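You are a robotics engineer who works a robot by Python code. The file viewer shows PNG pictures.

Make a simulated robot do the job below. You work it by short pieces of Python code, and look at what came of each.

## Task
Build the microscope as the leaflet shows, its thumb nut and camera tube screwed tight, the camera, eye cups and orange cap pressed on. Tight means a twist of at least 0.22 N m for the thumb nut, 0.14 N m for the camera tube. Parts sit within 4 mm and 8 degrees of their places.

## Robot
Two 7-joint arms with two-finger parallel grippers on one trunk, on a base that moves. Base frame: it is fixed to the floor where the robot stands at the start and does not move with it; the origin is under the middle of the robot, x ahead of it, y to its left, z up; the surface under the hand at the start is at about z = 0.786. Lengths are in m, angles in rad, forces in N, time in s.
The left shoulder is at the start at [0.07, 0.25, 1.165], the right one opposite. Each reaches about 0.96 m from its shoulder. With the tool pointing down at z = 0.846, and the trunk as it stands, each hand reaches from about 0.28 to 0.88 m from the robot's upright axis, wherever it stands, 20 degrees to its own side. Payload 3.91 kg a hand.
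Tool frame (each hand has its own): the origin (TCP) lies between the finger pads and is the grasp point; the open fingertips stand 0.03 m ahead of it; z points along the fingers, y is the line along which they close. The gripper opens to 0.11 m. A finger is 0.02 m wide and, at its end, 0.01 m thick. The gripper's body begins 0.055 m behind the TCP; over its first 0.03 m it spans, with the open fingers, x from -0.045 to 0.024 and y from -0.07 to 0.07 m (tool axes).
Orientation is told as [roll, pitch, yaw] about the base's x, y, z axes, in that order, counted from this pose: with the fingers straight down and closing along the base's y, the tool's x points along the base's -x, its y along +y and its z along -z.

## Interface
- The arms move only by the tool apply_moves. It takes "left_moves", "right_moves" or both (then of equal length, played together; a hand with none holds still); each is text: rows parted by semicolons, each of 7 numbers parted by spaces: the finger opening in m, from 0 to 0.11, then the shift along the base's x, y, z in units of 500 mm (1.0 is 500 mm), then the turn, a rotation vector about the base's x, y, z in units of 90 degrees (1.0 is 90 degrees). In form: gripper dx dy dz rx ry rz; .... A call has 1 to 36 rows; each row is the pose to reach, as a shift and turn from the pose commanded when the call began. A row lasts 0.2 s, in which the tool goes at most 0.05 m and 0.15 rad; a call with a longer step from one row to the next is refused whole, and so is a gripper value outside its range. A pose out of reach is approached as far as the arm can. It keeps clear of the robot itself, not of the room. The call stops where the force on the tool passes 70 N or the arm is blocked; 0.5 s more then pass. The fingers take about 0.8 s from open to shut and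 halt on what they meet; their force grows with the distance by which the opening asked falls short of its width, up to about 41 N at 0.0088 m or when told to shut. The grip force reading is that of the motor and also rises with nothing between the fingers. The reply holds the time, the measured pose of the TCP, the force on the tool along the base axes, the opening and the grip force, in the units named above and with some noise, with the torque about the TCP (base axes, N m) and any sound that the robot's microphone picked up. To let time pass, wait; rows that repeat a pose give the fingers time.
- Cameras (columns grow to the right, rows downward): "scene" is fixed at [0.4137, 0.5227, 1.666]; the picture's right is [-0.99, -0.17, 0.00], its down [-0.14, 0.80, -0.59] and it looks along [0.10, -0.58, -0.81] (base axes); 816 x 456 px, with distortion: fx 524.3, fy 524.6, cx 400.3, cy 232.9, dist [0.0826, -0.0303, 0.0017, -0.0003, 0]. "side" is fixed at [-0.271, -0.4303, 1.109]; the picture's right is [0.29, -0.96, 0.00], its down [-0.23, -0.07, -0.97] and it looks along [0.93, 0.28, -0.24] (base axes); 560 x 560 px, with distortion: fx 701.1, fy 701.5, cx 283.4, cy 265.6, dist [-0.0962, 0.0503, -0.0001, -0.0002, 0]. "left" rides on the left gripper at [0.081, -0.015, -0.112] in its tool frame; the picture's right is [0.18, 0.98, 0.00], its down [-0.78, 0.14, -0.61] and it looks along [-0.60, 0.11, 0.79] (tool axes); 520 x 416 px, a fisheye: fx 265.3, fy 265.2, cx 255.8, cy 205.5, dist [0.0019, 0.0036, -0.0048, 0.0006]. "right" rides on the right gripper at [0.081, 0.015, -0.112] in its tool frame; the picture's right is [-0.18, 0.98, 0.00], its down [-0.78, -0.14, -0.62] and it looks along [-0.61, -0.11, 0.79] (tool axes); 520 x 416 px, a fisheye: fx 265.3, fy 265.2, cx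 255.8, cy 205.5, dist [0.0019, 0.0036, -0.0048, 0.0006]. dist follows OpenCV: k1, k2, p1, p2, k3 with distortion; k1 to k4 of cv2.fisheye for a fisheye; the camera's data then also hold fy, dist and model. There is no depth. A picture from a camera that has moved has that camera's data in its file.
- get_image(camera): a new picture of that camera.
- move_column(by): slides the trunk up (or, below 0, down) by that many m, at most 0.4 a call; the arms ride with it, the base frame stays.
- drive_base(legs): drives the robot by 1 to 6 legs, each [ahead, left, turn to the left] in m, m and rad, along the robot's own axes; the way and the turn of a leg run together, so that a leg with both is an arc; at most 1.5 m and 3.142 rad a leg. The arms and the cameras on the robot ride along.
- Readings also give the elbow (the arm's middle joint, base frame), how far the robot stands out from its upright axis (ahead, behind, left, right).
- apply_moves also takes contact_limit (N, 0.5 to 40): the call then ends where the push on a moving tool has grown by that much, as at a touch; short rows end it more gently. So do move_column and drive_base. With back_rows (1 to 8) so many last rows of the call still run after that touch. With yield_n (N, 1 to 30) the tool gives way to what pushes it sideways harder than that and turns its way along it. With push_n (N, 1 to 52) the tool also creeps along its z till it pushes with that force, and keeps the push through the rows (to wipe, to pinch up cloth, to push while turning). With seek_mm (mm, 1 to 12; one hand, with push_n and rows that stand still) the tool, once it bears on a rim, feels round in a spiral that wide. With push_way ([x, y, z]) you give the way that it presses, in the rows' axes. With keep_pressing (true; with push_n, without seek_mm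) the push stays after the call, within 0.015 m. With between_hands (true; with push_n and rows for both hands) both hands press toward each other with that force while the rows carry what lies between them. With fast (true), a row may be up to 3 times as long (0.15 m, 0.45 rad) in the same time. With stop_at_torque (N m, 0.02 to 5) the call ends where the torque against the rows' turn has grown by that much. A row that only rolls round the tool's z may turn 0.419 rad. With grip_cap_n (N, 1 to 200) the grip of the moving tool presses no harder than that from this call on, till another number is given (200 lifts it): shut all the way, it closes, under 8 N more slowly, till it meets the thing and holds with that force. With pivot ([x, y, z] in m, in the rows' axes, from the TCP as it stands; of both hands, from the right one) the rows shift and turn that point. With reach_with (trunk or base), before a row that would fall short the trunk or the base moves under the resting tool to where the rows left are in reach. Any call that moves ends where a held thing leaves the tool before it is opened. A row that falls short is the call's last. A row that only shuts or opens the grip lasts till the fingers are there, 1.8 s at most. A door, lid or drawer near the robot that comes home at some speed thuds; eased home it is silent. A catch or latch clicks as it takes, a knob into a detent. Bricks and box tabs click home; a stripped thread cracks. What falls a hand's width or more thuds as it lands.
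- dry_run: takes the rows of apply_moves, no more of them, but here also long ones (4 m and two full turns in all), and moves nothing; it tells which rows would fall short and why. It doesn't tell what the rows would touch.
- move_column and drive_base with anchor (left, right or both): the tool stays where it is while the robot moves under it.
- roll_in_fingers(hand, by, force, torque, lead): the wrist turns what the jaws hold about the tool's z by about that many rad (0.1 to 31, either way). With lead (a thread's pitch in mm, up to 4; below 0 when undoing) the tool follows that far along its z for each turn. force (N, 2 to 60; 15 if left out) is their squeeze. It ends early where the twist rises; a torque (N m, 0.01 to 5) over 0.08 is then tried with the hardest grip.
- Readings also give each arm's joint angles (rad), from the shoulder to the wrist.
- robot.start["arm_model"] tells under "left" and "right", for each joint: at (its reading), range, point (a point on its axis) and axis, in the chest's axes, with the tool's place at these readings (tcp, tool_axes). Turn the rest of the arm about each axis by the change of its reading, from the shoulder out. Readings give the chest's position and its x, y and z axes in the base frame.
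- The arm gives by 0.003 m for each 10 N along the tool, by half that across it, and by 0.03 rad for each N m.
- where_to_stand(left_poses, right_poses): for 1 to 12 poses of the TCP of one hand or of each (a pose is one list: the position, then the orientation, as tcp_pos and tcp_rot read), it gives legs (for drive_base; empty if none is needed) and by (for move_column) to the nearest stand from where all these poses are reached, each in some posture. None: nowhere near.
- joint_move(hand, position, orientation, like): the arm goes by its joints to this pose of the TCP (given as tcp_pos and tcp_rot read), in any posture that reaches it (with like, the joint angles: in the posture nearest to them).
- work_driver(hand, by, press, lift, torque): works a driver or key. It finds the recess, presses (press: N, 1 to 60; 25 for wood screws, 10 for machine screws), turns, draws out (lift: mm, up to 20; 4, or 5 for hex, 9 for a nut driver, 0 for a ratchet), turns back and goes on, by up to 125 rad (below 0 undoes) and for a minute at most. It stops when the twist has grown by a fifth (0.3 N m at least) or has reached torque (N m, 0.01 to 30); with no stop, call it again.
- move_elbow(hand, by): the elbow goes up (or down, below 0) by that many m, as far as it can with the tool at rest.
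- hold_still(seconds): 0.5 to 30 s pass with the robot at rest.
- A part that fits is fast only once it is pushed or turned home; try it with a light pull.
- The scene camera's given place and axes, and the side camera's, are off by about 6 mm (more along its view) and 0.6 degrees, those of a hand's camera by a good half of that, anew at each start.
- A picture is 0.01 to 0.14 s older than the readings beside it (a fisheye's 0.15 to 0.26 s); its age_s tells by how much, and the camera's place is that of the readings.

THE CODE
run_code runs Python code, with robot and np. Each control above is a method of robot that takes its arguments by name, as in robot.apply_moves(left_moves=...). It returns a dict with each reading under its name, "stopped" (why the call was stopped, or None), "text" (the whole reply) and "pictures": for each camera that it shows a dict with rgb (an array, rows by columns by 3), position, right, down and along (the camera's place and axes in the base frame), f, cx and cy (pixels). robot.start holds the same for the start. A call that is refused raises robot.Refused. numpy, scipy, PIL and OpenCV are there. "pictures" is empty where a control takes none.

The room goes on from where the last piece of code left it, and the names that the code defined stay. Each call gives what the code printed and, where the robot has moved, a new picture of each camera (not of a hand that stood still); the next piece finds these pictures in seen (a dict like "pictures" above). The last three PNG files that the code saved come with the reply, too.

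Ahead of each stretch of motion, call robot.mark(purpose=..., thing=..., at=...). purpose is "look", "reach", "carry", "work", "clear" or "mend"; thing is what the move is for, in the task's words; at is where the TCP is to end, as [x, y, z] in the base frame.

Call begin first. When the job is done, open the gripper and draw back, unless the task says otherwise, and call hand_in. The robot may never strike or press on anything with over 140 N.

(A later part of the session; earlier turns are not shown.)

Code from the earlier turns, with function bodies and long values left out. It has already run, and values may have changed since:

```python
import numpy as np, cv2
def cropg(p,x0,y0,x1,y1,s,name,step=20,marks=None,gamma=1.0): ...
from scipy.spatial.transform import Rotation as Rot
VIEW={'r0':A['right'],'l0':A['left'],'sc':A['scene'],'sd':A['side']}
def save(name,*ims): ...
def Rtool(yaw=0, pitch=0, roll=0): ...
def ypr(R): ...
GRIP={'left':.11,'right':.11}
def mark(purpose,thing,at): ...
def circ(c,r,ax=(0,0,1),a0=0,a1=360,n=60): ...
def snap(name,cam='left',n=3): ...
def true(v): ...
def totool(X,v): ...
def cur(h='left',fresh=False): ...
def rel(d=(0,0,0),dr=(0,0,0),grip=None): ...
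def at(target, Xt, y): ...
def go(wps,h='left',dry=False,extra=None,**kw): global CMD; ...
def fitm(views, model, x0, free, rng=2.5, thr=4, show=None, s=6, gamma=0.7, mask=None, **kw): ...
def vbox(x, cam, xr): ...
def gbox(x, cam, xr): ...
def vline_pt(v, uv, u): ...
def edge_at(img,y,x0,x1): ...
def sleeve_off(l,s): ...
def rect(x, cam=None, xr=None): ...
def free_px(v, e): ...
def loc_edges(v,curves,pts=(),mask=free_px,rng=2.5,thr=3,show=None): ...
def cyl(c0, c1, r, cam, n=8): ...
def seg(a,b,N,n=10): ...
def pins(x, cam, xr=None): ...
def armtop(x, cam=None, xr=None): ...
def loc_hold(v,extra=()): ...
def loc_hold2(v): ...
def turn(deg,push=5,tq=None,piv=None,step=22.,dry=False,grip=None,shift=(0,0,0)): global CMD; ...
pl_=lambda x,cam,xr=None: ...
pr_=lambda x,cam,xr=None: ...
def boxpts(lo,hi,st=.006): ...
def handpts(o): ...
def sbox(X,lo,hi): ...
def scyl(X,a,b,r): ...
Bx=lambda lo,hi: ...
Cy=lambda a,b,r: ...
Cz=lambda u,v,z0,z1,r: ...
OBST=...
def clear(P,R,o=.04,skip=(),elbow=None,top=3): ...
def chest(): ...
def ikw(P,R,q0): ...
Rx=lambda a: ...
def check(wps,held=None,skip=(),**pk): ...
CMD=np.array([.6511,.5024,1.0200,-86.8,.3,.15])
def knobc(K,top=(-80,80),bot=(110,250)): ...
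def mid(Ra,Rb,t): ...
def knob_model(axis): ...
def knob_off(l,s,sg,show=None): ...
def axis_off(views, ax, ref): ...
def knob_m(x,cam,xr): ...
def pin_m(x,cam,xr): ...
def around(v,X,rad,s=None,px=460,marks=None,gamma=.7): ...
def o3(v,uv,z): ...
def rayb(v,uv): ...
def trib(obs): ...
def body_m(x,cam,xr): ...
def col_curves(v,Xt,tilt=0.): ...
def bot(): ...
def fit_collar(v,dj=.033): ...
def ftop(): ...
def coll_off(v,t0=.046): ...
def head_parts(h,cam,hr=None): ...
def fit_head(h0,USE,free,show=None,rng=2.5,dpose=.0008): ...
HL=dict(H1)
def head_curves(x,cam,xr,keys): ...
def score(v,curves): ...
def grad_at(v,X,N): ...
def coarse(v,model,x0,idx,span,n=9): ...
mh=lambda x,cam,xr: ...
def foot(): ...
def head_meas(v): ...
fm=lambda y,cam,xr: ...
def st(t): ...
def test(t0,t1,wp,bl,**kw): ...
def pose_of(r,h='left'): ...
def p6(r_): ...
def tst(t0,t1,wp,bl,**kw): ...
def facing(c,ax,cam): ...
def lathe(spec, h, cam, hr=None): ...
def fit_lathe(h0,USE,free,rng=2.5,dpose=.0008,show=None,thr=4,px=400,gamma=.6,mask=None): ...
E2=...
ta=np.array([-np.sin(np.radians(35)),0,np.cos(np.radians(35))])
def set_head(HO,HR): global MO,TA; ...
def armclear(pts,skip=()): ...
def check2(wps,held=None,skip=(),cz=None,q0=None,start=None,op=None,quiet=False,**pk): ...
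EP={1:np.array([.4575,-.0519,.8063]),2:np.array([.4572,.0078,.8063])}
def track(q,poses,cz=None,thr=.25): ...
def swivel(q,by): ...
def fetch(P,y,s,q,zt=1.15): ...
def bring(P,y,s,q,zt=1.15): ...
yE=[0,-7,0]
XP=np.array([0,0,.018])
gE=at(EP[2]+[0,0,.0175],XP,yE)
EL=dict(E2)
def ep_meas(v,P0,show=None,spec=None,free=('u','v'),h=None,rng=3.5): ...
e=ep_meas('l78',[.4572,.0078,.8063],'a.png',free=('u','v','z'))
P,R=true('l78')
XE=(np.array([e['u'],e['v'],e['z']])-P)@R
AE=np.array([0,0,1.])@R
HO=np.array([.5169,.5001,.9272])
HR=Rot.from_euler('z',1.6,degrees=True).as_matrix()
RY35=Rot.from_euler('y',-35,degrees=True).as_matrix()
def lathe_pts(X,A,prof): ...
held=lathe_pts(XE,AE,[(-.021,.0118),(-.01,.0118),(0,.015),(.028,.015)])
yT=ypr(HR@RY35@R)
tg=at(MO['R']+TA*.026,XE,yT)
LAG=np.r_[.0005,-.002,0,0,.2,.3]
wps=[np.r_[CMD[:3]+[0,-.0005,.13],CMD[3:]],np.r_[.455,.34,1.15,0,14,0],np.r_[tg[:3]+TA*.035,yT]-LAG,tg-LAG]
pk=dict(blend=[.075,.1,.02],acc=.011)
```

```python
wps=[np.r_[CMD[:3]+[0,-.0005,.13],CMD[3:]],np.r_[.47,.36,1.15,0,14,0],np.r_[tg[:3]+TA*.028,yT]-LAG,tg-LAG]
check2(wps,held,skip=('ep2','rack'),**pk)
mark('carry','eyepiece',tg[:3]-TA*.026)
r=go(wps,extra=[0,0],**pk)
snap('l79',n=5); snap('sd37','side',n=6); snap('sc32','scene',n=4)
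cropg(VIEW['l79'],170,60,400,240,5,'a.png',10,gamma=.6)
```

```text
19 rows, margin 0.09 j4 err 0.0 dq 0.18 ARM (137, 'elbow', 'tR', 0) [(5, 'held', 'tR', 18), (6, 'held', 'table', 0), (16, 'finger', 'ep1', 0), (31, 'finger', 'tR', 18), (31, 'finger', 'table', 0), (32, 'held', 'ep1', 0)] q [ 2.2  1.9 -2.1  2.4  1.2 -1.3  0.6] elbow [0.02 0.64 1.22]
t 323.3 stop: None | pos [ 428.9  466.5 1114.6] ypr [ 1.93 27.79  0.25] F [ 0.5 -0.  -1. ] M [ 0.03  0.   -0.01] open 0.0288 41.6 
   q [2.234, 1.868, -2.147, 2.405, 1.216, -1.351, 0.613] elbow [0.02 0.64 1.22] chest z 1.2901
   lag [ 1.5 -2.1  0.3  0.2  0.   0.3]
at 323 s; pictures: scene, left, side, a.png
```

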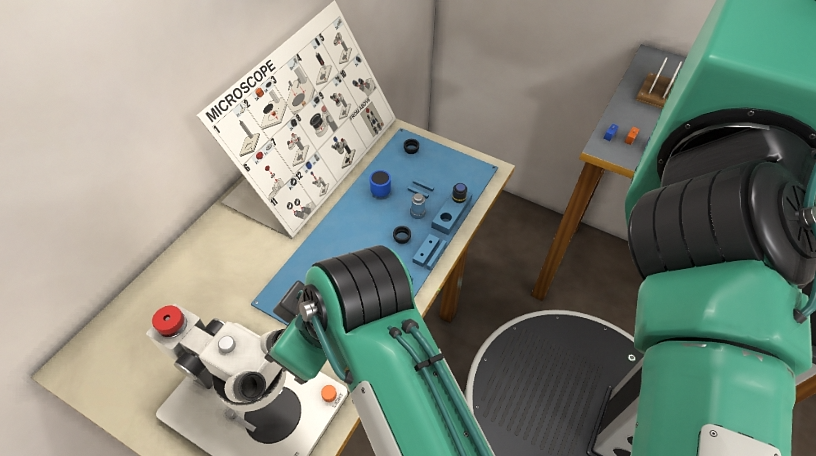

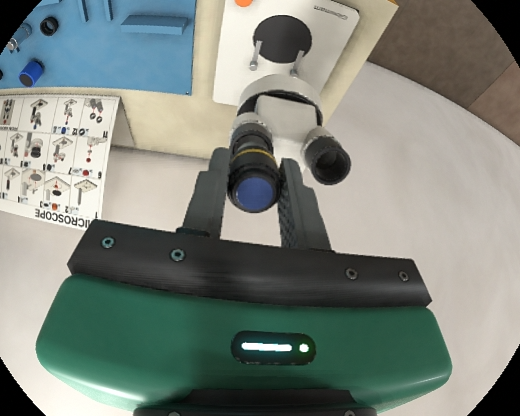

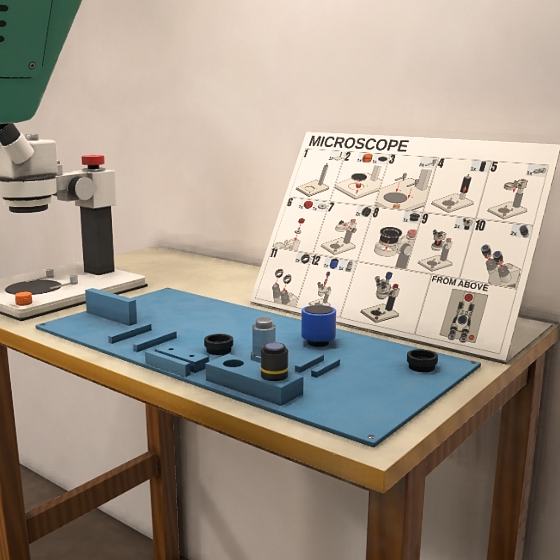

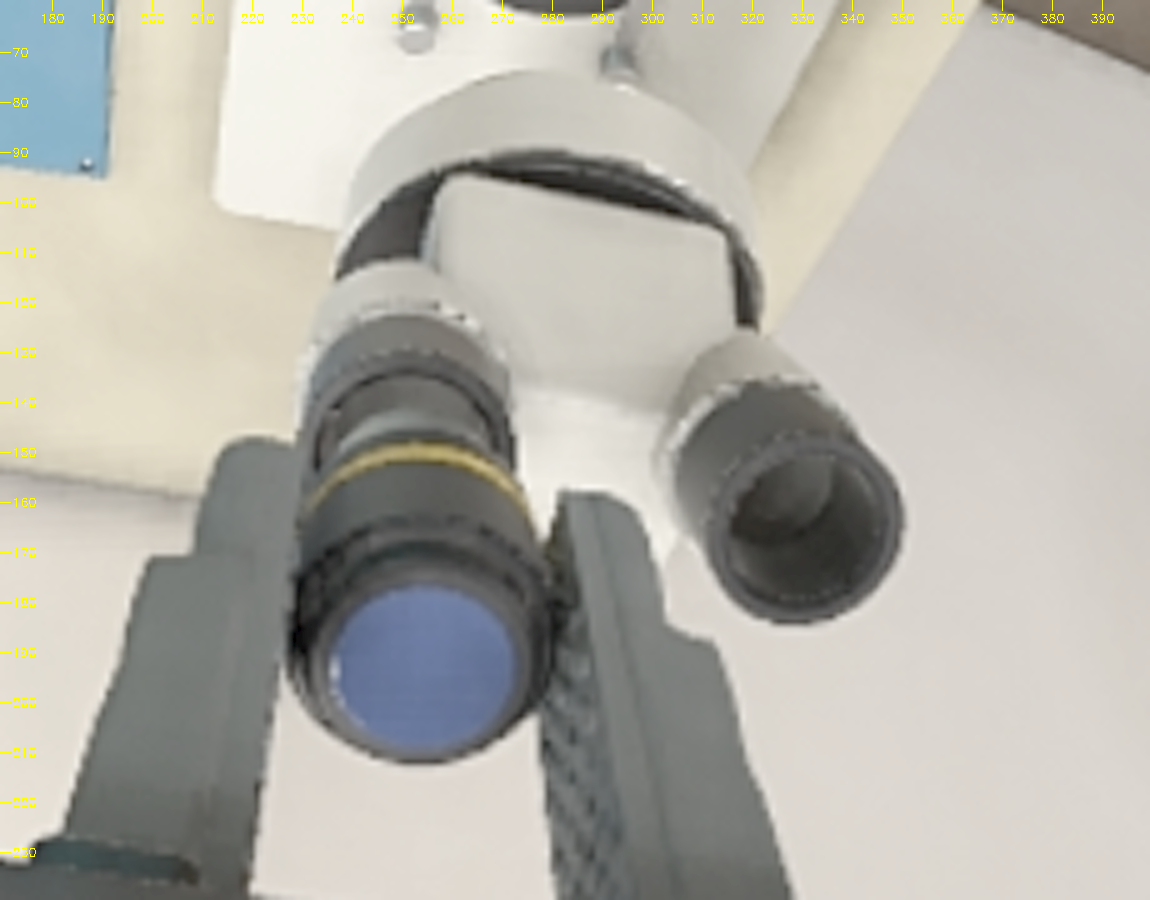

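```python
def tubes_model(free_side,held_side):
    def m(x,cam,xr):
        R=Rot.from_rotvec(x[3:6]*10).as_matrix(); out=head_curves(x,cam,xr,['fbot']+([] if not free_side else ['mo'+free_side,'mi'+free_side,'ts'+free_side]))
        s=-1 if held_side=='R' else 1; c=x[:3]+R@[HL['tu'],s*HL['tv'],HL['tz']]; ax=R@ta
        Rr=Rot.from_rotvec(xr[3:6]*10).as_matrix(); a=facing(xr[:3]+Rr@[HL['tu'],s*HL['tv'],HL['tz']],Rr@ta,cam)
        return out+[circ(c,HL['ro'],ax,a-60,a+60,20),circ(c,HL['ri'],ax,a-65,a+65,20)]
    return m
def held_pose(v,X,A,h,spec,free=('u','v','z'),show=None,rng=2.5):
    P,R=true(v); c=P+R@X; a=R@A; h=dict(h); h.update(u=c[0],v=c[1],z=c[2],au=a[0]/10,av=a[1]/10)
    e=fit_lathe(h,{v:spec},list(free),rng=rng,dpose=1e-6,show=show,px=500); c2=np.array([e['u'],e['v'],e['z']]); a2=np.array([e['au']*10,e['av']*10,0]); a2[2]=np.sqrt(1-a2@a2)
    print('  held in tool',np.round((c2-P)@R*1000,2),np.round(a2@R,3)); return c2,a2
HX=np.r_[HO,0,0,np.radians(1.6)/10]
x=fitm(['l79'],tubes_model('L','R'),HX,[0,1,2],rng=2.5,show='a.png',s=7)
SPE=[('n',0,'rb',55),('c','zt','rl'),('f','zt','rt',50)]
c,a=held_pose('l79',XE,AE,EL,SPE,show='b.png')
def across(d,ax): 
    e2=np.cross(ax,[1,0,0]); e2/=np.linalg.norm(e2); e1=np.cross(e2,ax); return np.round(np.array([d@e1,d@e2,d@ax])*1000,2)
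mo=x[:3]+HR@[HL['tu'],-HL['tv'],HL['tz']]
print('tip - mouth (up-back, left, along)',across(c-a*.019-mo,TA),'axis err deg',np.degrees(across(a-TA,TA)/1000))
```

```text
model [516.56 498.98 927.01   0.     0.     2.79] n 118 med res 0.28
{'u': 447.86, 'v': 466.92, 'z': 1085.54} n 65 med 0.17 
  held in tool [-3.22 -0.36 34.58] [ 0.122  0.006 -0.993]
tip - mouth (up-back, left, along) [1.17 0.91 7.27] axis err deg [ 0.1455 -0.0453 -0.    ]
at 323 s; pictures: a.png, b.png
```

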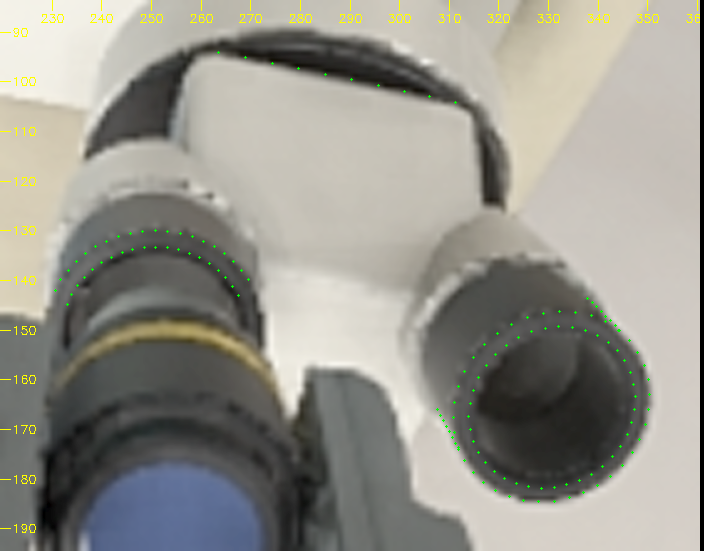

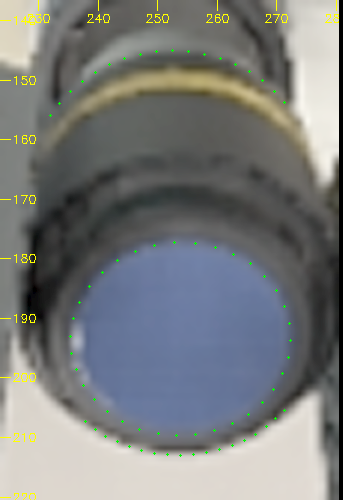

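```python
e2=np.cross(TA,[1,0,0]); e2/=np.linalg.norm(e2); e1=np.cross(e2,TA); print(e1,e2)
a_=rel(-.0011*e1-.0009*e2-.003*TA); b_=a_.copy(); b_[:3]-=.007*TA; c_=a_.copy(); c_[:3]-=.028*TA
r=go([a_,b_,c_],v=.005,acc=.002,blend=.0008,contact_limit=6)
def ep_now(k,X):
    c=cur(); return across(c[:3]+Rtool(*c[3:6])@X-MO[k],TA)
print(ep_now('R',XE))
```

```text
[ 0.8193 -0.0112  0.5732] [-0.      0.9998  0.0195]
t 325.5 stop: stopped in row 8 (left hand): the force on the tool changed by as much as was asked; the commanded pose now lies on the row's line, as far along as the tool got | pos [ 442.   465.7 1093.4] ypr [ 1.91 27.82  0.21] F [ 0.9 -0.2  0.9] M [ 0.03 -0.02  0.  ] open 0.0288 41.3 
   q [2.162, 1.817, -2.18, 2.372, 1.161, -1.253, 0.651] elbow [0.03 0.65 1.24] chest z 1.2913
   > stopped in row 8 (left hand): the force on the tool changed by as much as was asked; the commanded pose now lies on the row's line, as far along as the tool got
[-0.53 -1.34  0.73]
at 326 s; pictures: scene, left, side
```

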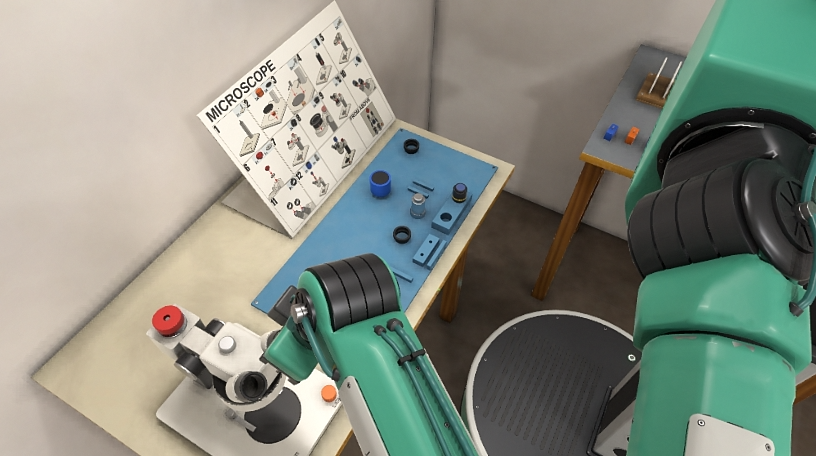

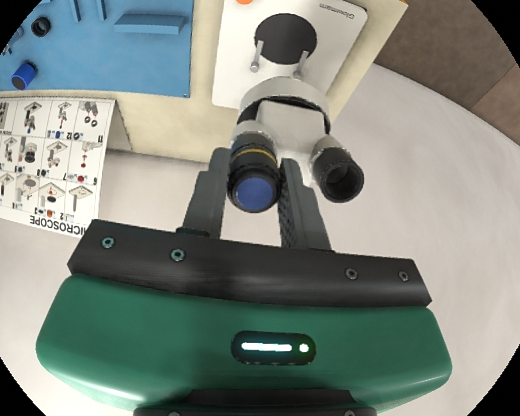

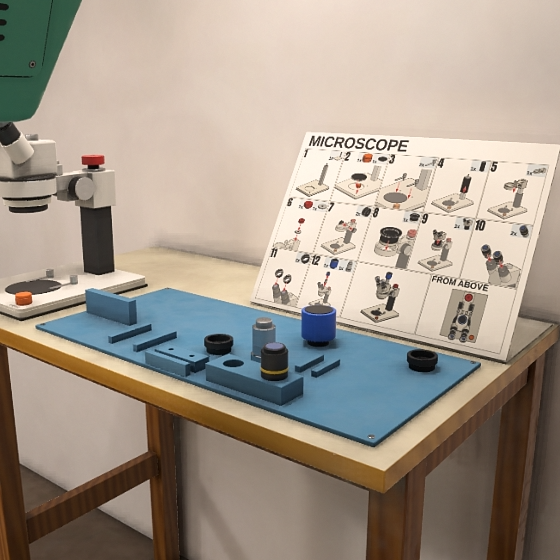

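```python
snap('l80',n=4); x80=fitm(['l80'],tubes_model('L','R'),HX,[0,1,2],rng=2.5)
del OBST['ep2']; OBST['eR']=Cy(MO['R'],MO['R']+TA*.035,.015)
gE=at(EP[1]+[0,0,.0175],XP,yE); LG=np.r_[.001,-.0026,-.001,0,0,.25]
mark('clear','eyepiece',CMD[:3]+TA*.05)
r=go([rel(grip=.042)],n=1)
wps=[np.r_[CMD[:3]+TA*.058,CMD[3:],.044],np.r_[.465,.33,1.14,0,10,0,.044],np.r_[gE[:2]-LG[:2],.97,yE,.046],np.r_[gE+np.r_[0,0,.008,0,0,0]-LG,.044]]
pk=dict(blend=[.018,.1,.08],acc=.012)
check2(wps,**pk); Q=go(wps,dry=True,**pk)
```

```text
model [517.26 499.77 926.81   0.     0.     2.79] n 124 med res 0.29
t 326.1 stop: None | pos [ 442.4  466.1 1092. ] ypr [ 1.94 27.78  0.25] F [ 1.1  1.1 -0.4] M [-0.01 -0.04  0.02] open 0.0415 0.0 
   q [2.161, 1.815, -2.183, 2.372, 1.157, -1.251, 0.653] elbow [0.03 0.65 1.24] chest z 1.2914
   lag [ 1.3 -2.1 -0.9  0.2 -0.   0.3]
20 rows, margin 0.08 j4 err 0.0 dq 0.20 ARM (144, 'fore', 'eR', 0) [(5, 'finger', 'ep1', 19), (6, 'finger', 'eR', 0), (12, 'finger', 'tR', 0), (13, 'finger', 'rack', 19), (51, 'finger', 'tube', 17), (111, 'body', 'eR', 6)] q [ 1.4  0.1 -2.1  1.6  1.5 -1.   1.6] elbow [0.49 0.27 1.23]
20 rows; every row is in reach
at 326 s; pictures: scene, left, side
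```

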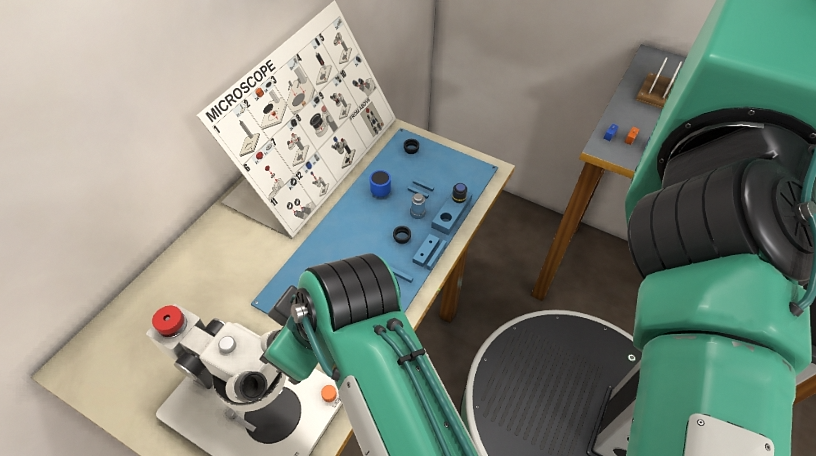

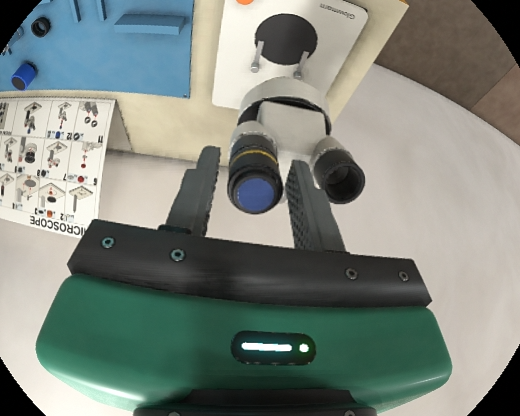

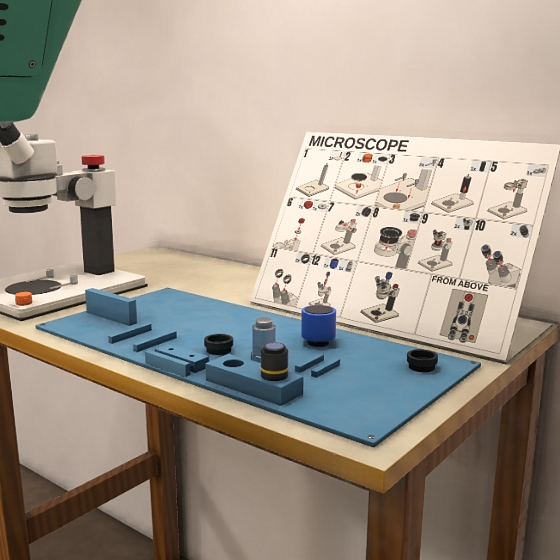

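```python
snap('l81',n=4)
mark('reach','eyepiece',gE)
r=go(wps,extra=[.044],**pk)
snap('l82',n=4); snap('sc33','scene',n=6)
e=ep_meas('l82',EP[1],'a.png'); P,R=true('l82'); d=np.array([e['u'],e['v'],e['z']+.0175])-(P+R@XP); print(np.round(d*1000,1))
```

```text
t 331.5 stop: None | pos [458.4 -52.7 850.4] ypr [-0.32 -6.56  0.37] F [-0.1 -0.8  0.3] M [0.02 0.02 0.  ] open 0.0446 0.1 
   q [1.438, 0.052, -2.112, 1.656, 1.497, -1.04, 1.614] elbow [0.49 0.26 1.23] chest z 1.293
   lag [-0.3 -3.4 -0.2 -0.3  0.4  0.6]
{'u': 457.57, 'v': -52.07} n 67 med 0.20 
[ 1.2  0.5 -8.7]
at 332 s; pictures: scene, left, side, a.png
```

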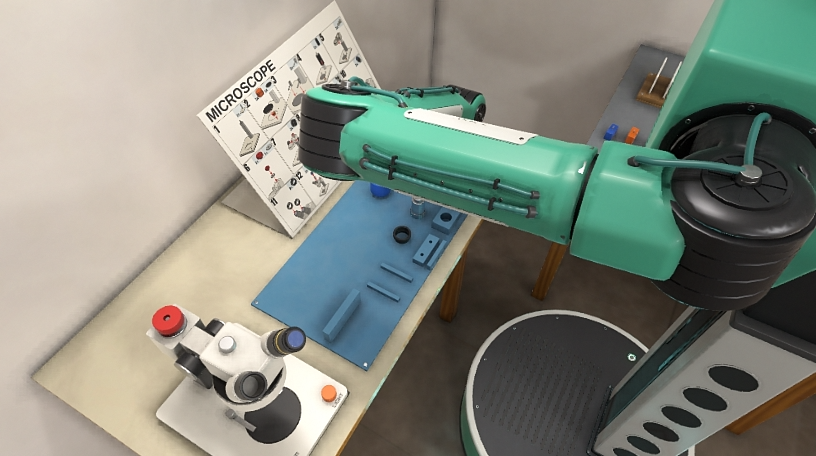

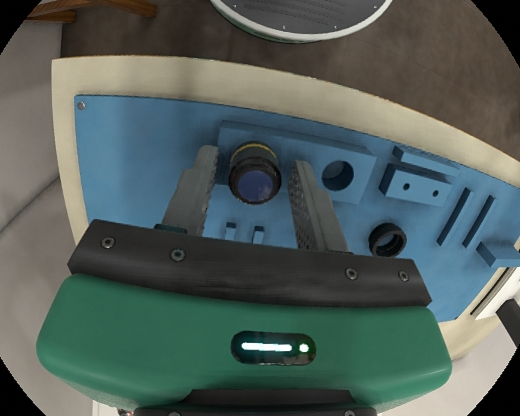

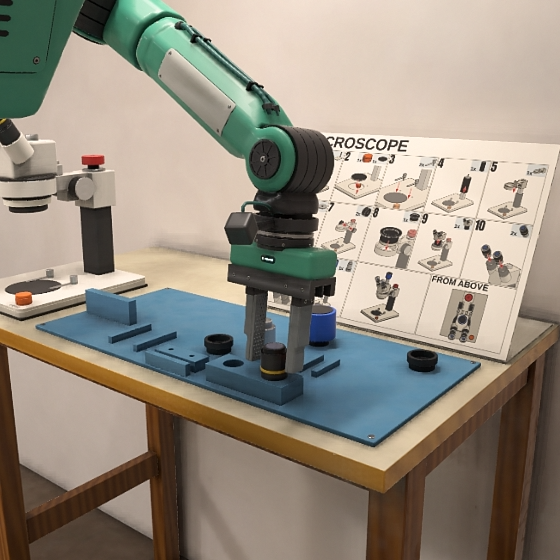

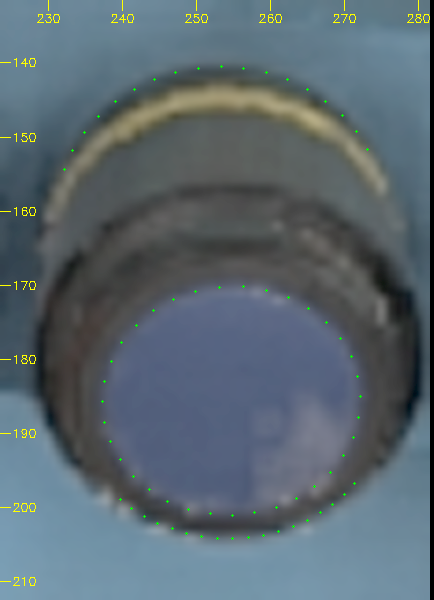

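```python
r=go([rel([.001,.0004,-.0085],grip=.04)],extra=[0],acc=.008)
snap('l83',n=5)
e=ep_meas('l83',EP[1],None,free=('u','v','z'))
P,R=true('l83'); XE=(np.array([e['u'],e['v'],e['z']])-P)@R; AE=np.array([0,0,1.])@R; print(P,XE,AE)
held=lathe_pts(XE,AE,[(-.021,.0118),(-.01,.0118),(0,.015),(.028,.015)])
yT=ypr(HR@RY35@R); tg=at(MO['L']+TA*.025,XE,yT); print(tg)
LAG=np.r_[.0013,-.0018,0,.15,0,.3]
wps=[np.r_[CMD[:3]+[0,0,.13],CMD[3:]],np.r_[.475,.34,1.185,0,12,0],np.r_[tg[:3]+TA*.05+[0,-.01,0],yT]-LAG,tg-LAG]
pk=dict(blend=[.075,.1,.03],acc=.011)
check2(wps,held,skip=('ep1','rack'),**pk); Q=go(wps,dry=True,**pk)
```

```text
t 332.7 stop: None | pos [460.6 -51.9 843.1] ypr [-0.28 -6.94 -0.26] F [-0.9 -1.  -0.3] M [-0.02  0.03  0.03] open 0.0285 41.2 
   q [1.422, 0.058, -2.114, 1.642, 1.494, -1.028, 1.595] elbow [0.49 0.26 1.23] chest z 1.293
   lag [ 0.9 -3.   0.9 -0.3  0.1 -0. ]
{'u': 457.71, 'v': -51.92, 'z': 806.74} n 66 med 0.20 
[ 0.4606 -0.0519  0.8431] [-0.0015  0.0001  0.0365] [ 0.1189 -0.004  -0.9929]
[ 0.4277  0.5286  1.1154  1.2024 28.1635  0.0014]
22 rows, margin 0.15 j4 err 0.0 dq 0.17 ARM (143, 'fore', 'ep1', 0) [(5, 'held', 'tL', 21), (5, 'held', 'table', 0), (15, 'held', 'eR', 17), (22, 'finger', 'eR', 20), (31, 'finger', 'tL', 21), (31, 'finger', 'table', 0)] q [ 2.2  2.  -2.1  2.3  1.3 -1.3  0.3] elbow [-0.01  0.63  1.2 ]
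22 rows; every row is in reach
at 333 s; pictures: scene, left, side
```

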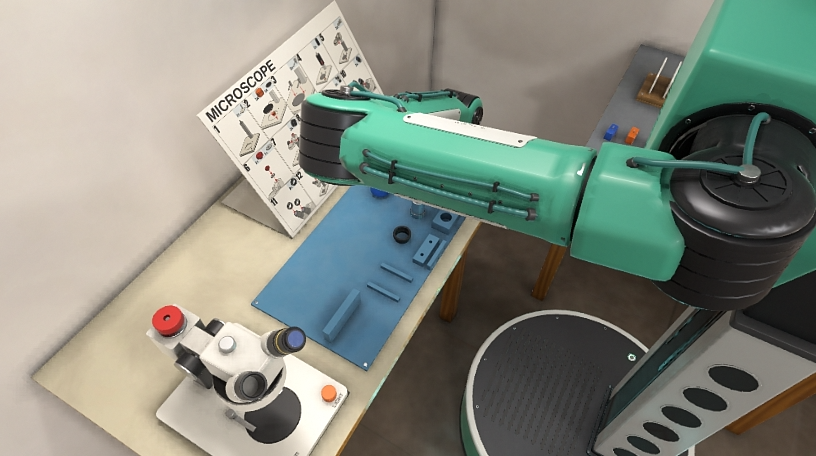

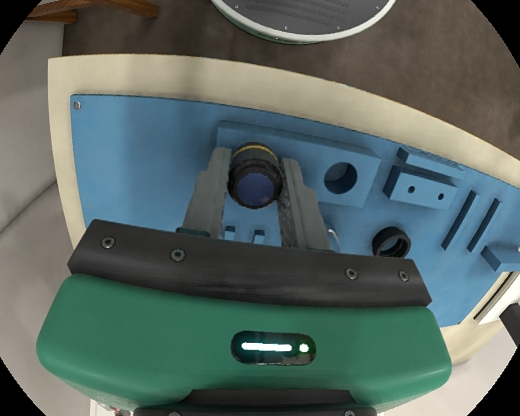

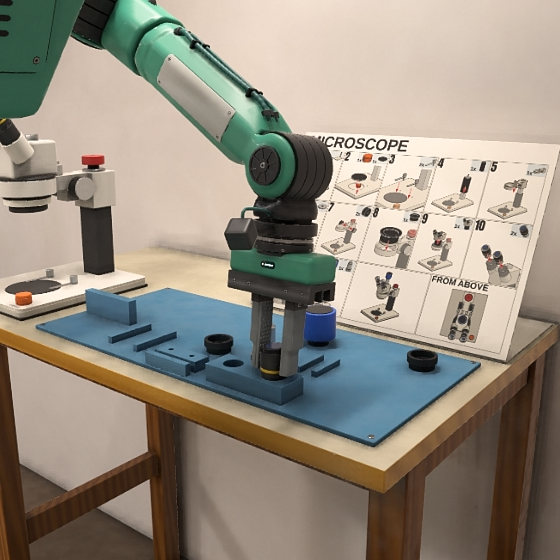

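```python
wps=[np.r_[CMD[:3]+[0,0,.13],CMD[3:]],np.r_[.47,.35,1.205,0,12,0],np.r_[tg[:3]+TA*.055+[0,-.004,.004],yT]-LAG,tg-LAG]
check2(wps,held,skip=('ep1','rack'),**pk)
mark('carry','eyepiece',tg[:3]-TA*.025)
r=go(wps,extra=[0,0],**pk)
snap('l84',n=5); snap('sc34','scene',n=4)
def tubes_model2(held_side,other):
    def m(x,cam,xr):
        R=Rot.from_rotvec(x[3:6]*10).as_matrix(); Rr=Rot.from_rotvec(xr[3:6]*10).as_matrix(); out=head_curves(x,cam,xr,['fbot']); ax=R@ta
        loc=lambda k:np.array([HL['tu'],(-1 if k=='R' else 1)*HL['tv'],HL['tz']])
        c=x[:3]+R@loc(held_side); a=facing(xr[:3]+Rr@loc(held_side),Rr@ta,cam)
        out+=[circ(c,HL['ro'],ax,a-60,a+60,24),circ(c,HL['ri'],ax,a-65,a+65,24)]
        c=x[:3]+R@loc(other); return out+[circ(c+ax*EL['zt'],EL['rl'],ax,n=30)]+cyl(c-ax*.003,c-ax*.018,HL['ro'],cam,8)
    return m
x=fitm(['l84'],tubes_model2('L','R'),HX,[0,1,2],rng=2.5,show='a.png',s=7)
c,a=held_pose('l84',XE,AE,EL,SPE,show='b.png')
mo=x[:3]+HR@[HL['tu'],HL['tv'],HL['tz']]
print('tip - mouth (up-back, left, along)',across(c-a*.019-mo,TA),'axis err deg',np.degrees(across(a-TA,TA)/1000))
```

```text
22 rows, margin 0.16 j4 err 0.0 dq 0.17 ARM (143, 'fore', 'ep1', 0) [(5, 'held', 'tL', 21), (5, 'held', 'table', 0), (23, 'finger', 'eR', 20), (27, 'held', 'eR', 17), (31, 'finger', 'tL', 21), (31, 'finger', 'table', 0)] q [ 2.2  2.  -2.1  2.3  1.3 -1.3  0.3] elbow [-0.01  0.63  1.2 ]
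t 338.2 stop: None | pos [ 426.3  527.4 1114.4] ypr [ 1.43 28.18 -0.05] F [-0.1  0.2 -0.3] M [-0.02  0.    0.03] open 0.0285 40.9 
   q [2.238, 1.972, -2.087, 2.285, 1.276, -1.349, 0.377] elbow [-0.01  0.63  1.2 ] chest z 1.2921
   lag [-0.1 -3.  -1.   0.4  0.   0.2]
model [515.02 500.45 928.23   0.     0.     2.79] n 63 med res 0.47
{'u': 444.17, 'v': 527.82, 'z': 1083.52} n 68 med 0.20 
  held in tool [-1.17 -0.03 35.66] [ 0.119 -0.004 -0.993]
tip - mouth (up-back, left, along) [-0.95 -1.62  4.91] axis err deg [ 0.008  -0.1478 -0.    ]
at 338 s; pictures: scene, left, side, a.png, b.png
```

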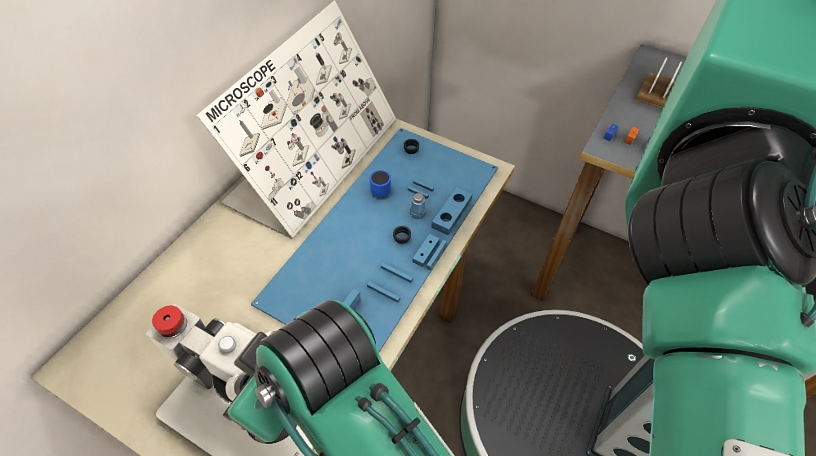

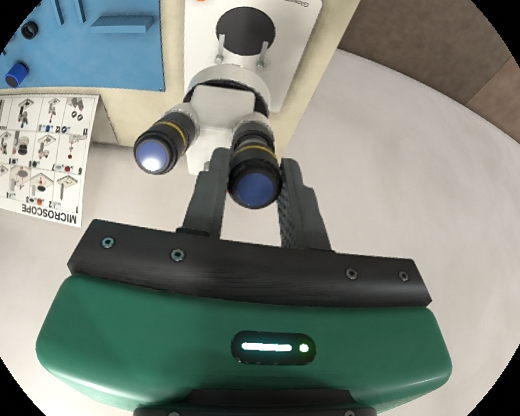

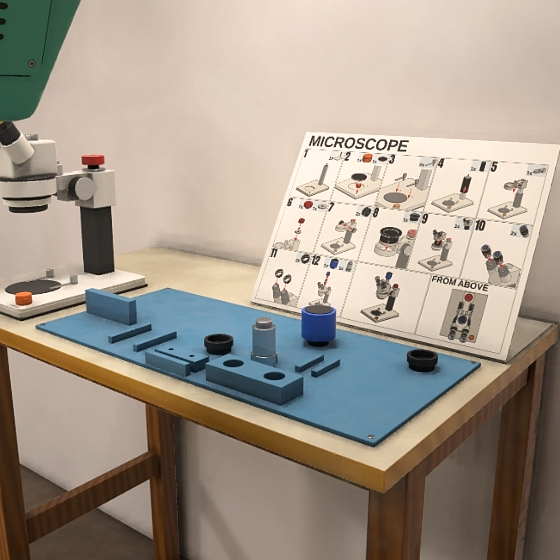

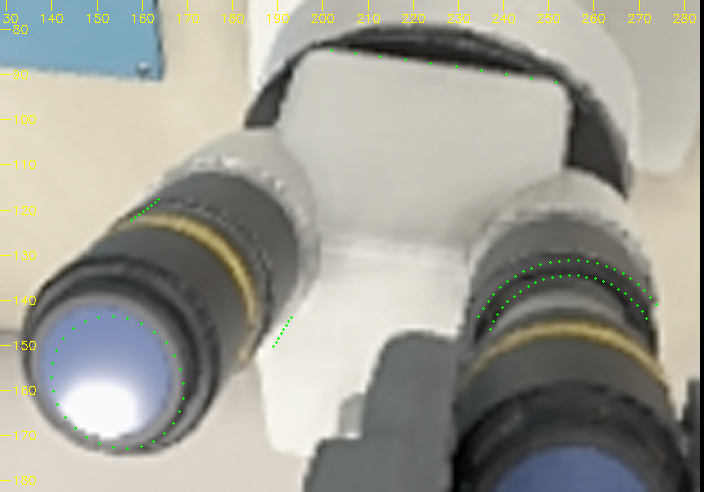

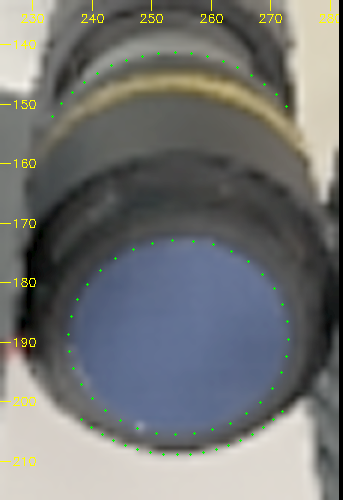

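```python
def junc_model(dj,rj,mouth='L',ring=True):
    def m(x,cam,xr):
        R=Rot.from_rotvec(x[3:6]*10).as_matrix(); Rr=Rot.from_rotvec(xr[3:6]*10).as_matrix(); out=head_curves(x,cam,xr,['fbot']); ax=R@ta
        for k in 'RL':
            loc=np.array([HL['tu'],(-1 if k=='R' else 1)*HL['tv'],HL['tz']]); c=x[:3]+R@loc; a=facing(xr[:3]+Rr@loc,Rr@ta,cam)
            out+=[circ(c-ax*(x[6] if len(x)>6 else dj),rj,ax,a-60,a+60,24)]
            if k in mouth: out+=[circ(c,HL['ri'],ax,a-65,a+65,24)]
        return out
    return m
x79=fitm(['l79'],junc_model(0,.016,'RL'),[.51656,.49898,.92701,0,0,.00279,.021],[6],rng=3)
DJ=x79[6]; mj=junc_model(DJ,.016,'L')
x79b=fitm(['l79'],junc_model(DJ,.016,'R'),HX,[0,1,2],rng=2)
x=coarse('l84',mj,HX,[0,1,2],[.002,.002,.002],n=7); print(x)
x=fitm(['l84'],mj,x,[0,1,2],rng=1.5,show='a.png',s=9)
mo=x[:3]+HR@[HL['tu'],HL['tv'],HL['tz']]
print('tip - mouth (up-back, left, along)',across(c-a*.019-mo,TA))
```

```text
model [516.56 498.98 927.01   0.     0.     2.79  23.84] n 86 med res 0.25
model [517.6  499.15 926.25   0.     0.     2.79] n 71 med res 0.18
[0.5182 0.4981 0.9252 0.     0.     0.0028]
model [517.27 498.22 925.63   0.     0.     2.79] n 74 med res 0.25
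tip - mouth (up-back, left, along) [-1.33  0.65  8.29]
at 338 s; pictures: a.png
```

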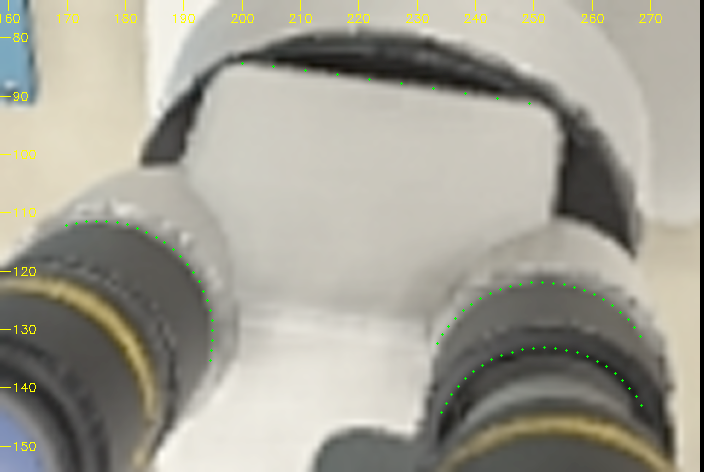

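```python
a_=rel(.0010*e1-.0007*e2-.003*TA); b_=a_.copy(); b_[:3]-=.007*TA; c_=a_.copy(); c_[:3]-=.028*TA
r=go([a_,b_,c_],v=.005,acc=.002,blend=.0008,contact_limit=6)
print(ep_now('L',XE))
```

```text
t 340.5 stop: stopped in row 9 (left hand): the force on the tool changed by as much as was asked; the commanded pose now lies on the row's line, as far along as the tool got | pos [ 441.9  527.1 1095.3] ypr [ 1.56 28.09  0.33] F [-1.6  1.4 -0.6] M [0.1  0.07 0.08] open 0.0285 40.9 
   q [2.231, 1.929, -2.161, 2.255, 1.23, -1.285, 0.407] elbow [0.   0.63 1.2 ] chest z 1.2888
   > stopped in row 9 (left hand): the force on the tool changed by as much as was asked; the commanded pose now lies on the row's line, as far along as the tool got
[ 0.04 -1.55  0.43]
at 340 s; pictures: scene, left, side
```

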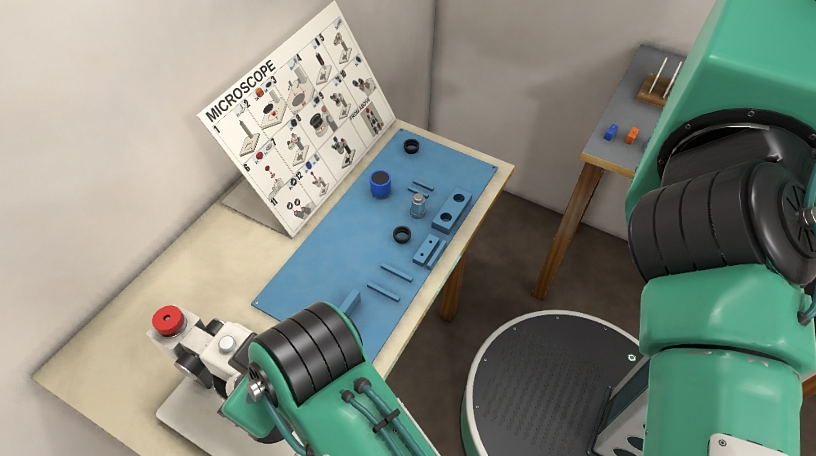

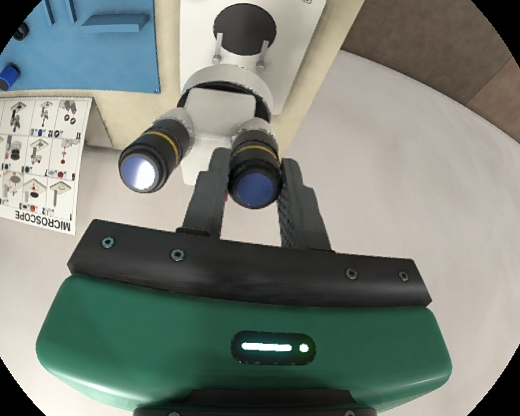

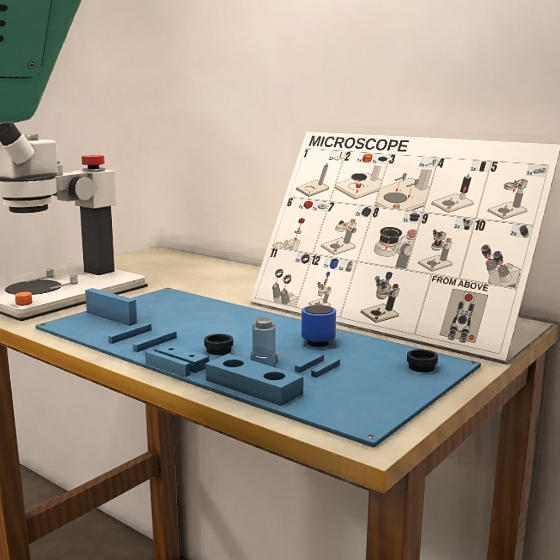

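```python
snap('l85',n=4); snap('sd38','side',n=8)
c2=np.array([.517,.086,.795]); c1=np.array([.625,-.146,.795])
save('a.png',*[around(v,c2,.024,px=420,gamma=.5) for v in ('sd38','l61','l82')])
save('b.png',*[around(v,c1,.024,px=420,gamma=.5) for v in ('sd38','l40','l55')])
```

```text
sd38 [205 325] [233 362] 11.35
l61 [145  26] [190  73] 8.94
l82 [365 220] [405 260] 10.5
sd38 [404 341] [440 379] 11.05
l40 [ 83 153] [129 204] 8.24
l55 [239 142] [290 191] 8.24
at 340 s; pictures: a.png, b.png
```

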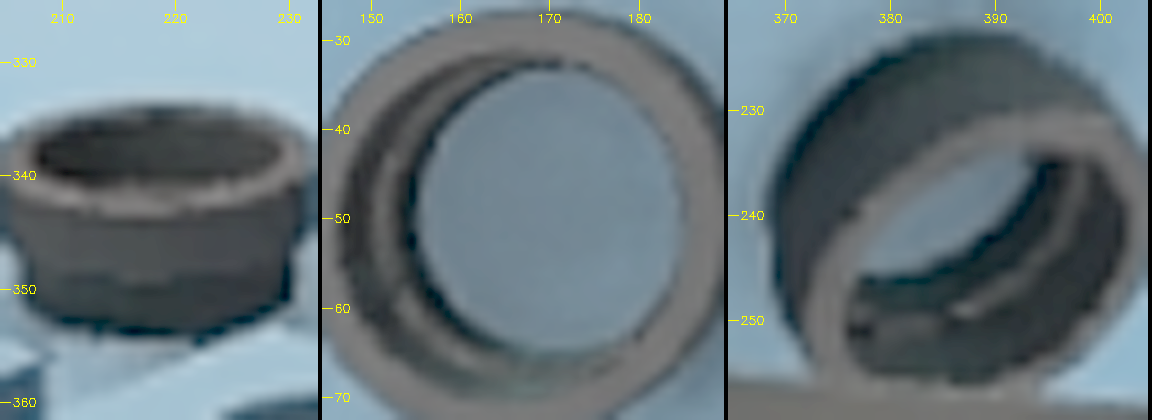

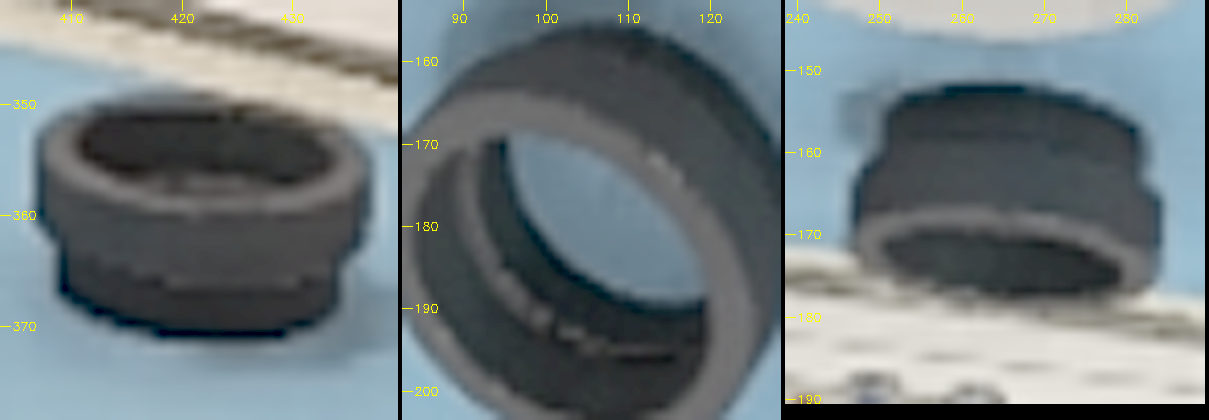

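```python
U0=dict(u=.5171,v=.0859,z=.7856,zt=.017,ro=.0188,ri=.0148,rb=.0165,rh=.0128,zs=.008)
top=[('c','zt','ro'),('c','zt','ri')]
U2=fit_lathe(U0,{'l61':top+[('f',0,'rh',70)],'l62':top+[('f',0,'rh',70)],'sd38':[('c','zt','ri'),('f','zt','ro'),('n',0,'rb',60),('s',.001,.006,'rb'),('s',.010,.016,'ro')],'l82':[('n','zt','ri'),('n',0,'rb'),('f',0,'rh',50)],'l10':top+[('n',0,'rb')],'sc34':top},['u','v','zt','ro','ri','rb','rh'],rng=2.5,show='a.png',gamma=.5)
U0.update(U2); U0.update(u=.6251,v=-.1458)
side=[('c','zt','ri'),('f','zt','ro'),('n',0,'rb',60),('s',.001,.006,'rb'),('s',.010,.016,'ro')]
U1=fit_lathe(U0,{'l40':top+[('n',0,'rb'),('f',0,'rh',50)],'l55':side,'sd38':side,'l24':top+[('f',0,'rh',50)],'l33':top,'sc34':top},['u','v','zt','ro','ri','rb','rh'],rng=2.5,show='b.png',gamma=.5)
```

```text
{'u': 517.1, 'v': 86.47, 'zt': 16.32, 'ro': 18.44, 'ri': 14.57, 'rb': 15.85, 'rh': 12.92} n 451 med 0.11 {'l61': [0.5, -0.6, 0.2], 'l62': [-0.6, -0.1, -0.4], 'sd38': [-0.2, 0.3, 0.3], 'l82': [0.2, 0.4, 0.7], 'l10': [0.3, -0.2, -0.1], 'sc34': [-0.1, 0.2, -0.2]}
{'u': 627.19, 'v': -144.9, 'zt': 16.48, 'ro': 18.38, 'ri': 14.46, 'rb': 15.78, 'rh': 13.33} n 491 med 0.18 {'l40': [0.5, 0.1, -0.7], 'l55': [-0.5, 0.1, 0.3], 'sd38': [0.1, 0.0, 0.3], 'l24': [0.1, -0.4, 0.2], 'l33': [0.2, -0.1, 0.4], 'sc34': [-0.3, 0.2, -0.3]}
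at 340 s; pictures: a.png, b.png
```

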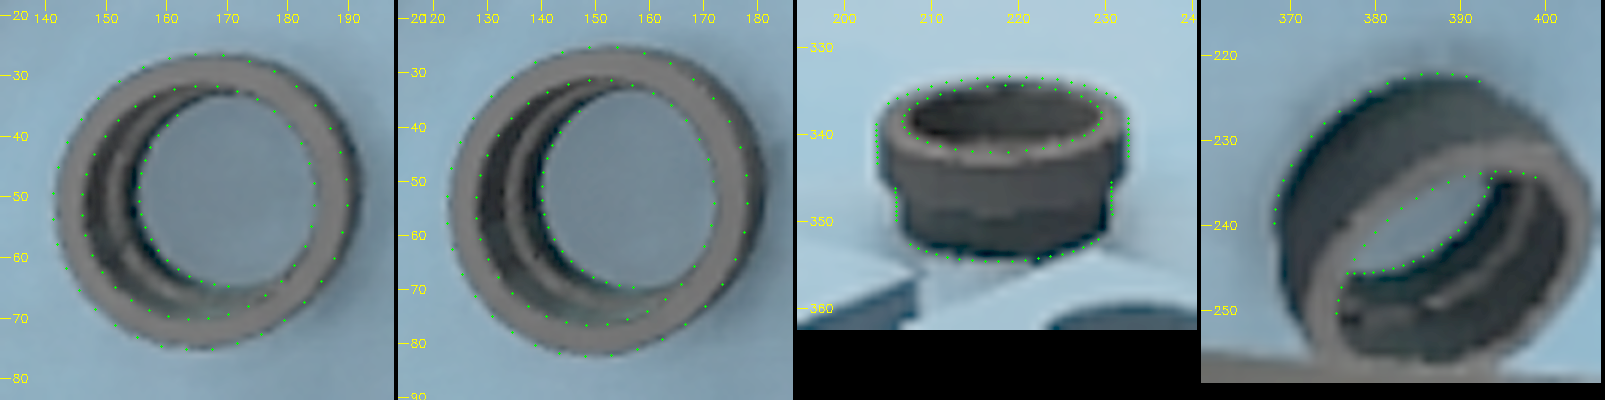

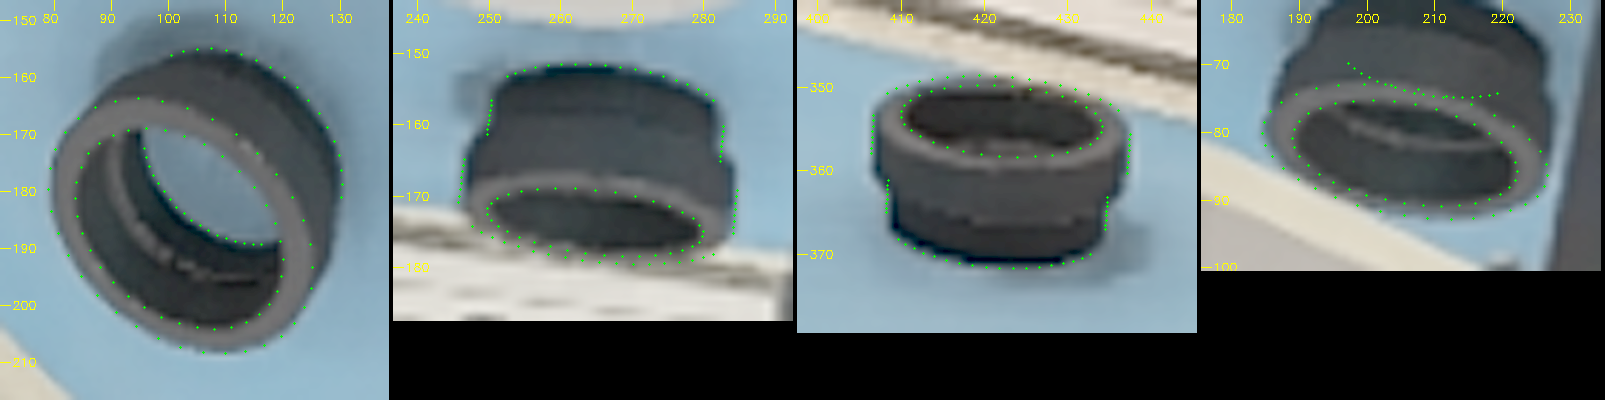

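```python
del OBST['ep1']; OBST['eL']=Cy(MO['L'],MO['L']+TA*.035,.015)
CU={2:np.array([.5171,.0865,.7856]),1:np.array([.6272,-.1449,.7856])}
for k in CU: OBST['cup%d'%k]=Cz(*CU[k][:2],.7856,.802,.0185)
yU=[0,-12,0]; XPU=np.array([0,0,.0227])
gU=at(CU[2]+[0,0,.0122],XPU,yU); LG=np.r_[.0005,-.003,0,0,.1,.25]; print(gU)
G0=GRIP['left']; GRIP['left']=.042
wps=[np.r_[CMD[:3]+TA*.065,CMD[3:],.044],np.r_[.475,.36,1.17,0,8,0,.05],np.r_[gU[:2]-LG[:2],.94,yU,.052],np.r_[gU+np.r_[0,0,.010,0,0,0]-LG,.05]]
pk=dict(blend=[.022,.1,.08],acc=.012)
check2(wps,**pk); Q=go(wps,dry=True,**pk); GRIP['left']=G0
```

```text
[  0.5218   0.0865   0.82     0.     -12.       0.    ]
19 rows, margin 0.18 j4 err 0.0 dq 0.18 ARM (83, 'elbow', 'eR', 18) [(5, 'finger', 'cup2', 18), (6, 'finger', 'eL', 0), (11, 'finger', 'eR', 0), (13, 'finger', 'table', 18), (18, 'finger', 'tube', 17), (61, 'finger', 'tR', 5)] q [ 1.5  0.3 -2.2  1.6  1.7 -1.   1.2] elbow [0.47 0.38 1.23]
19 rows; every row is in reach
at 340 s; pictures: scene, side
```

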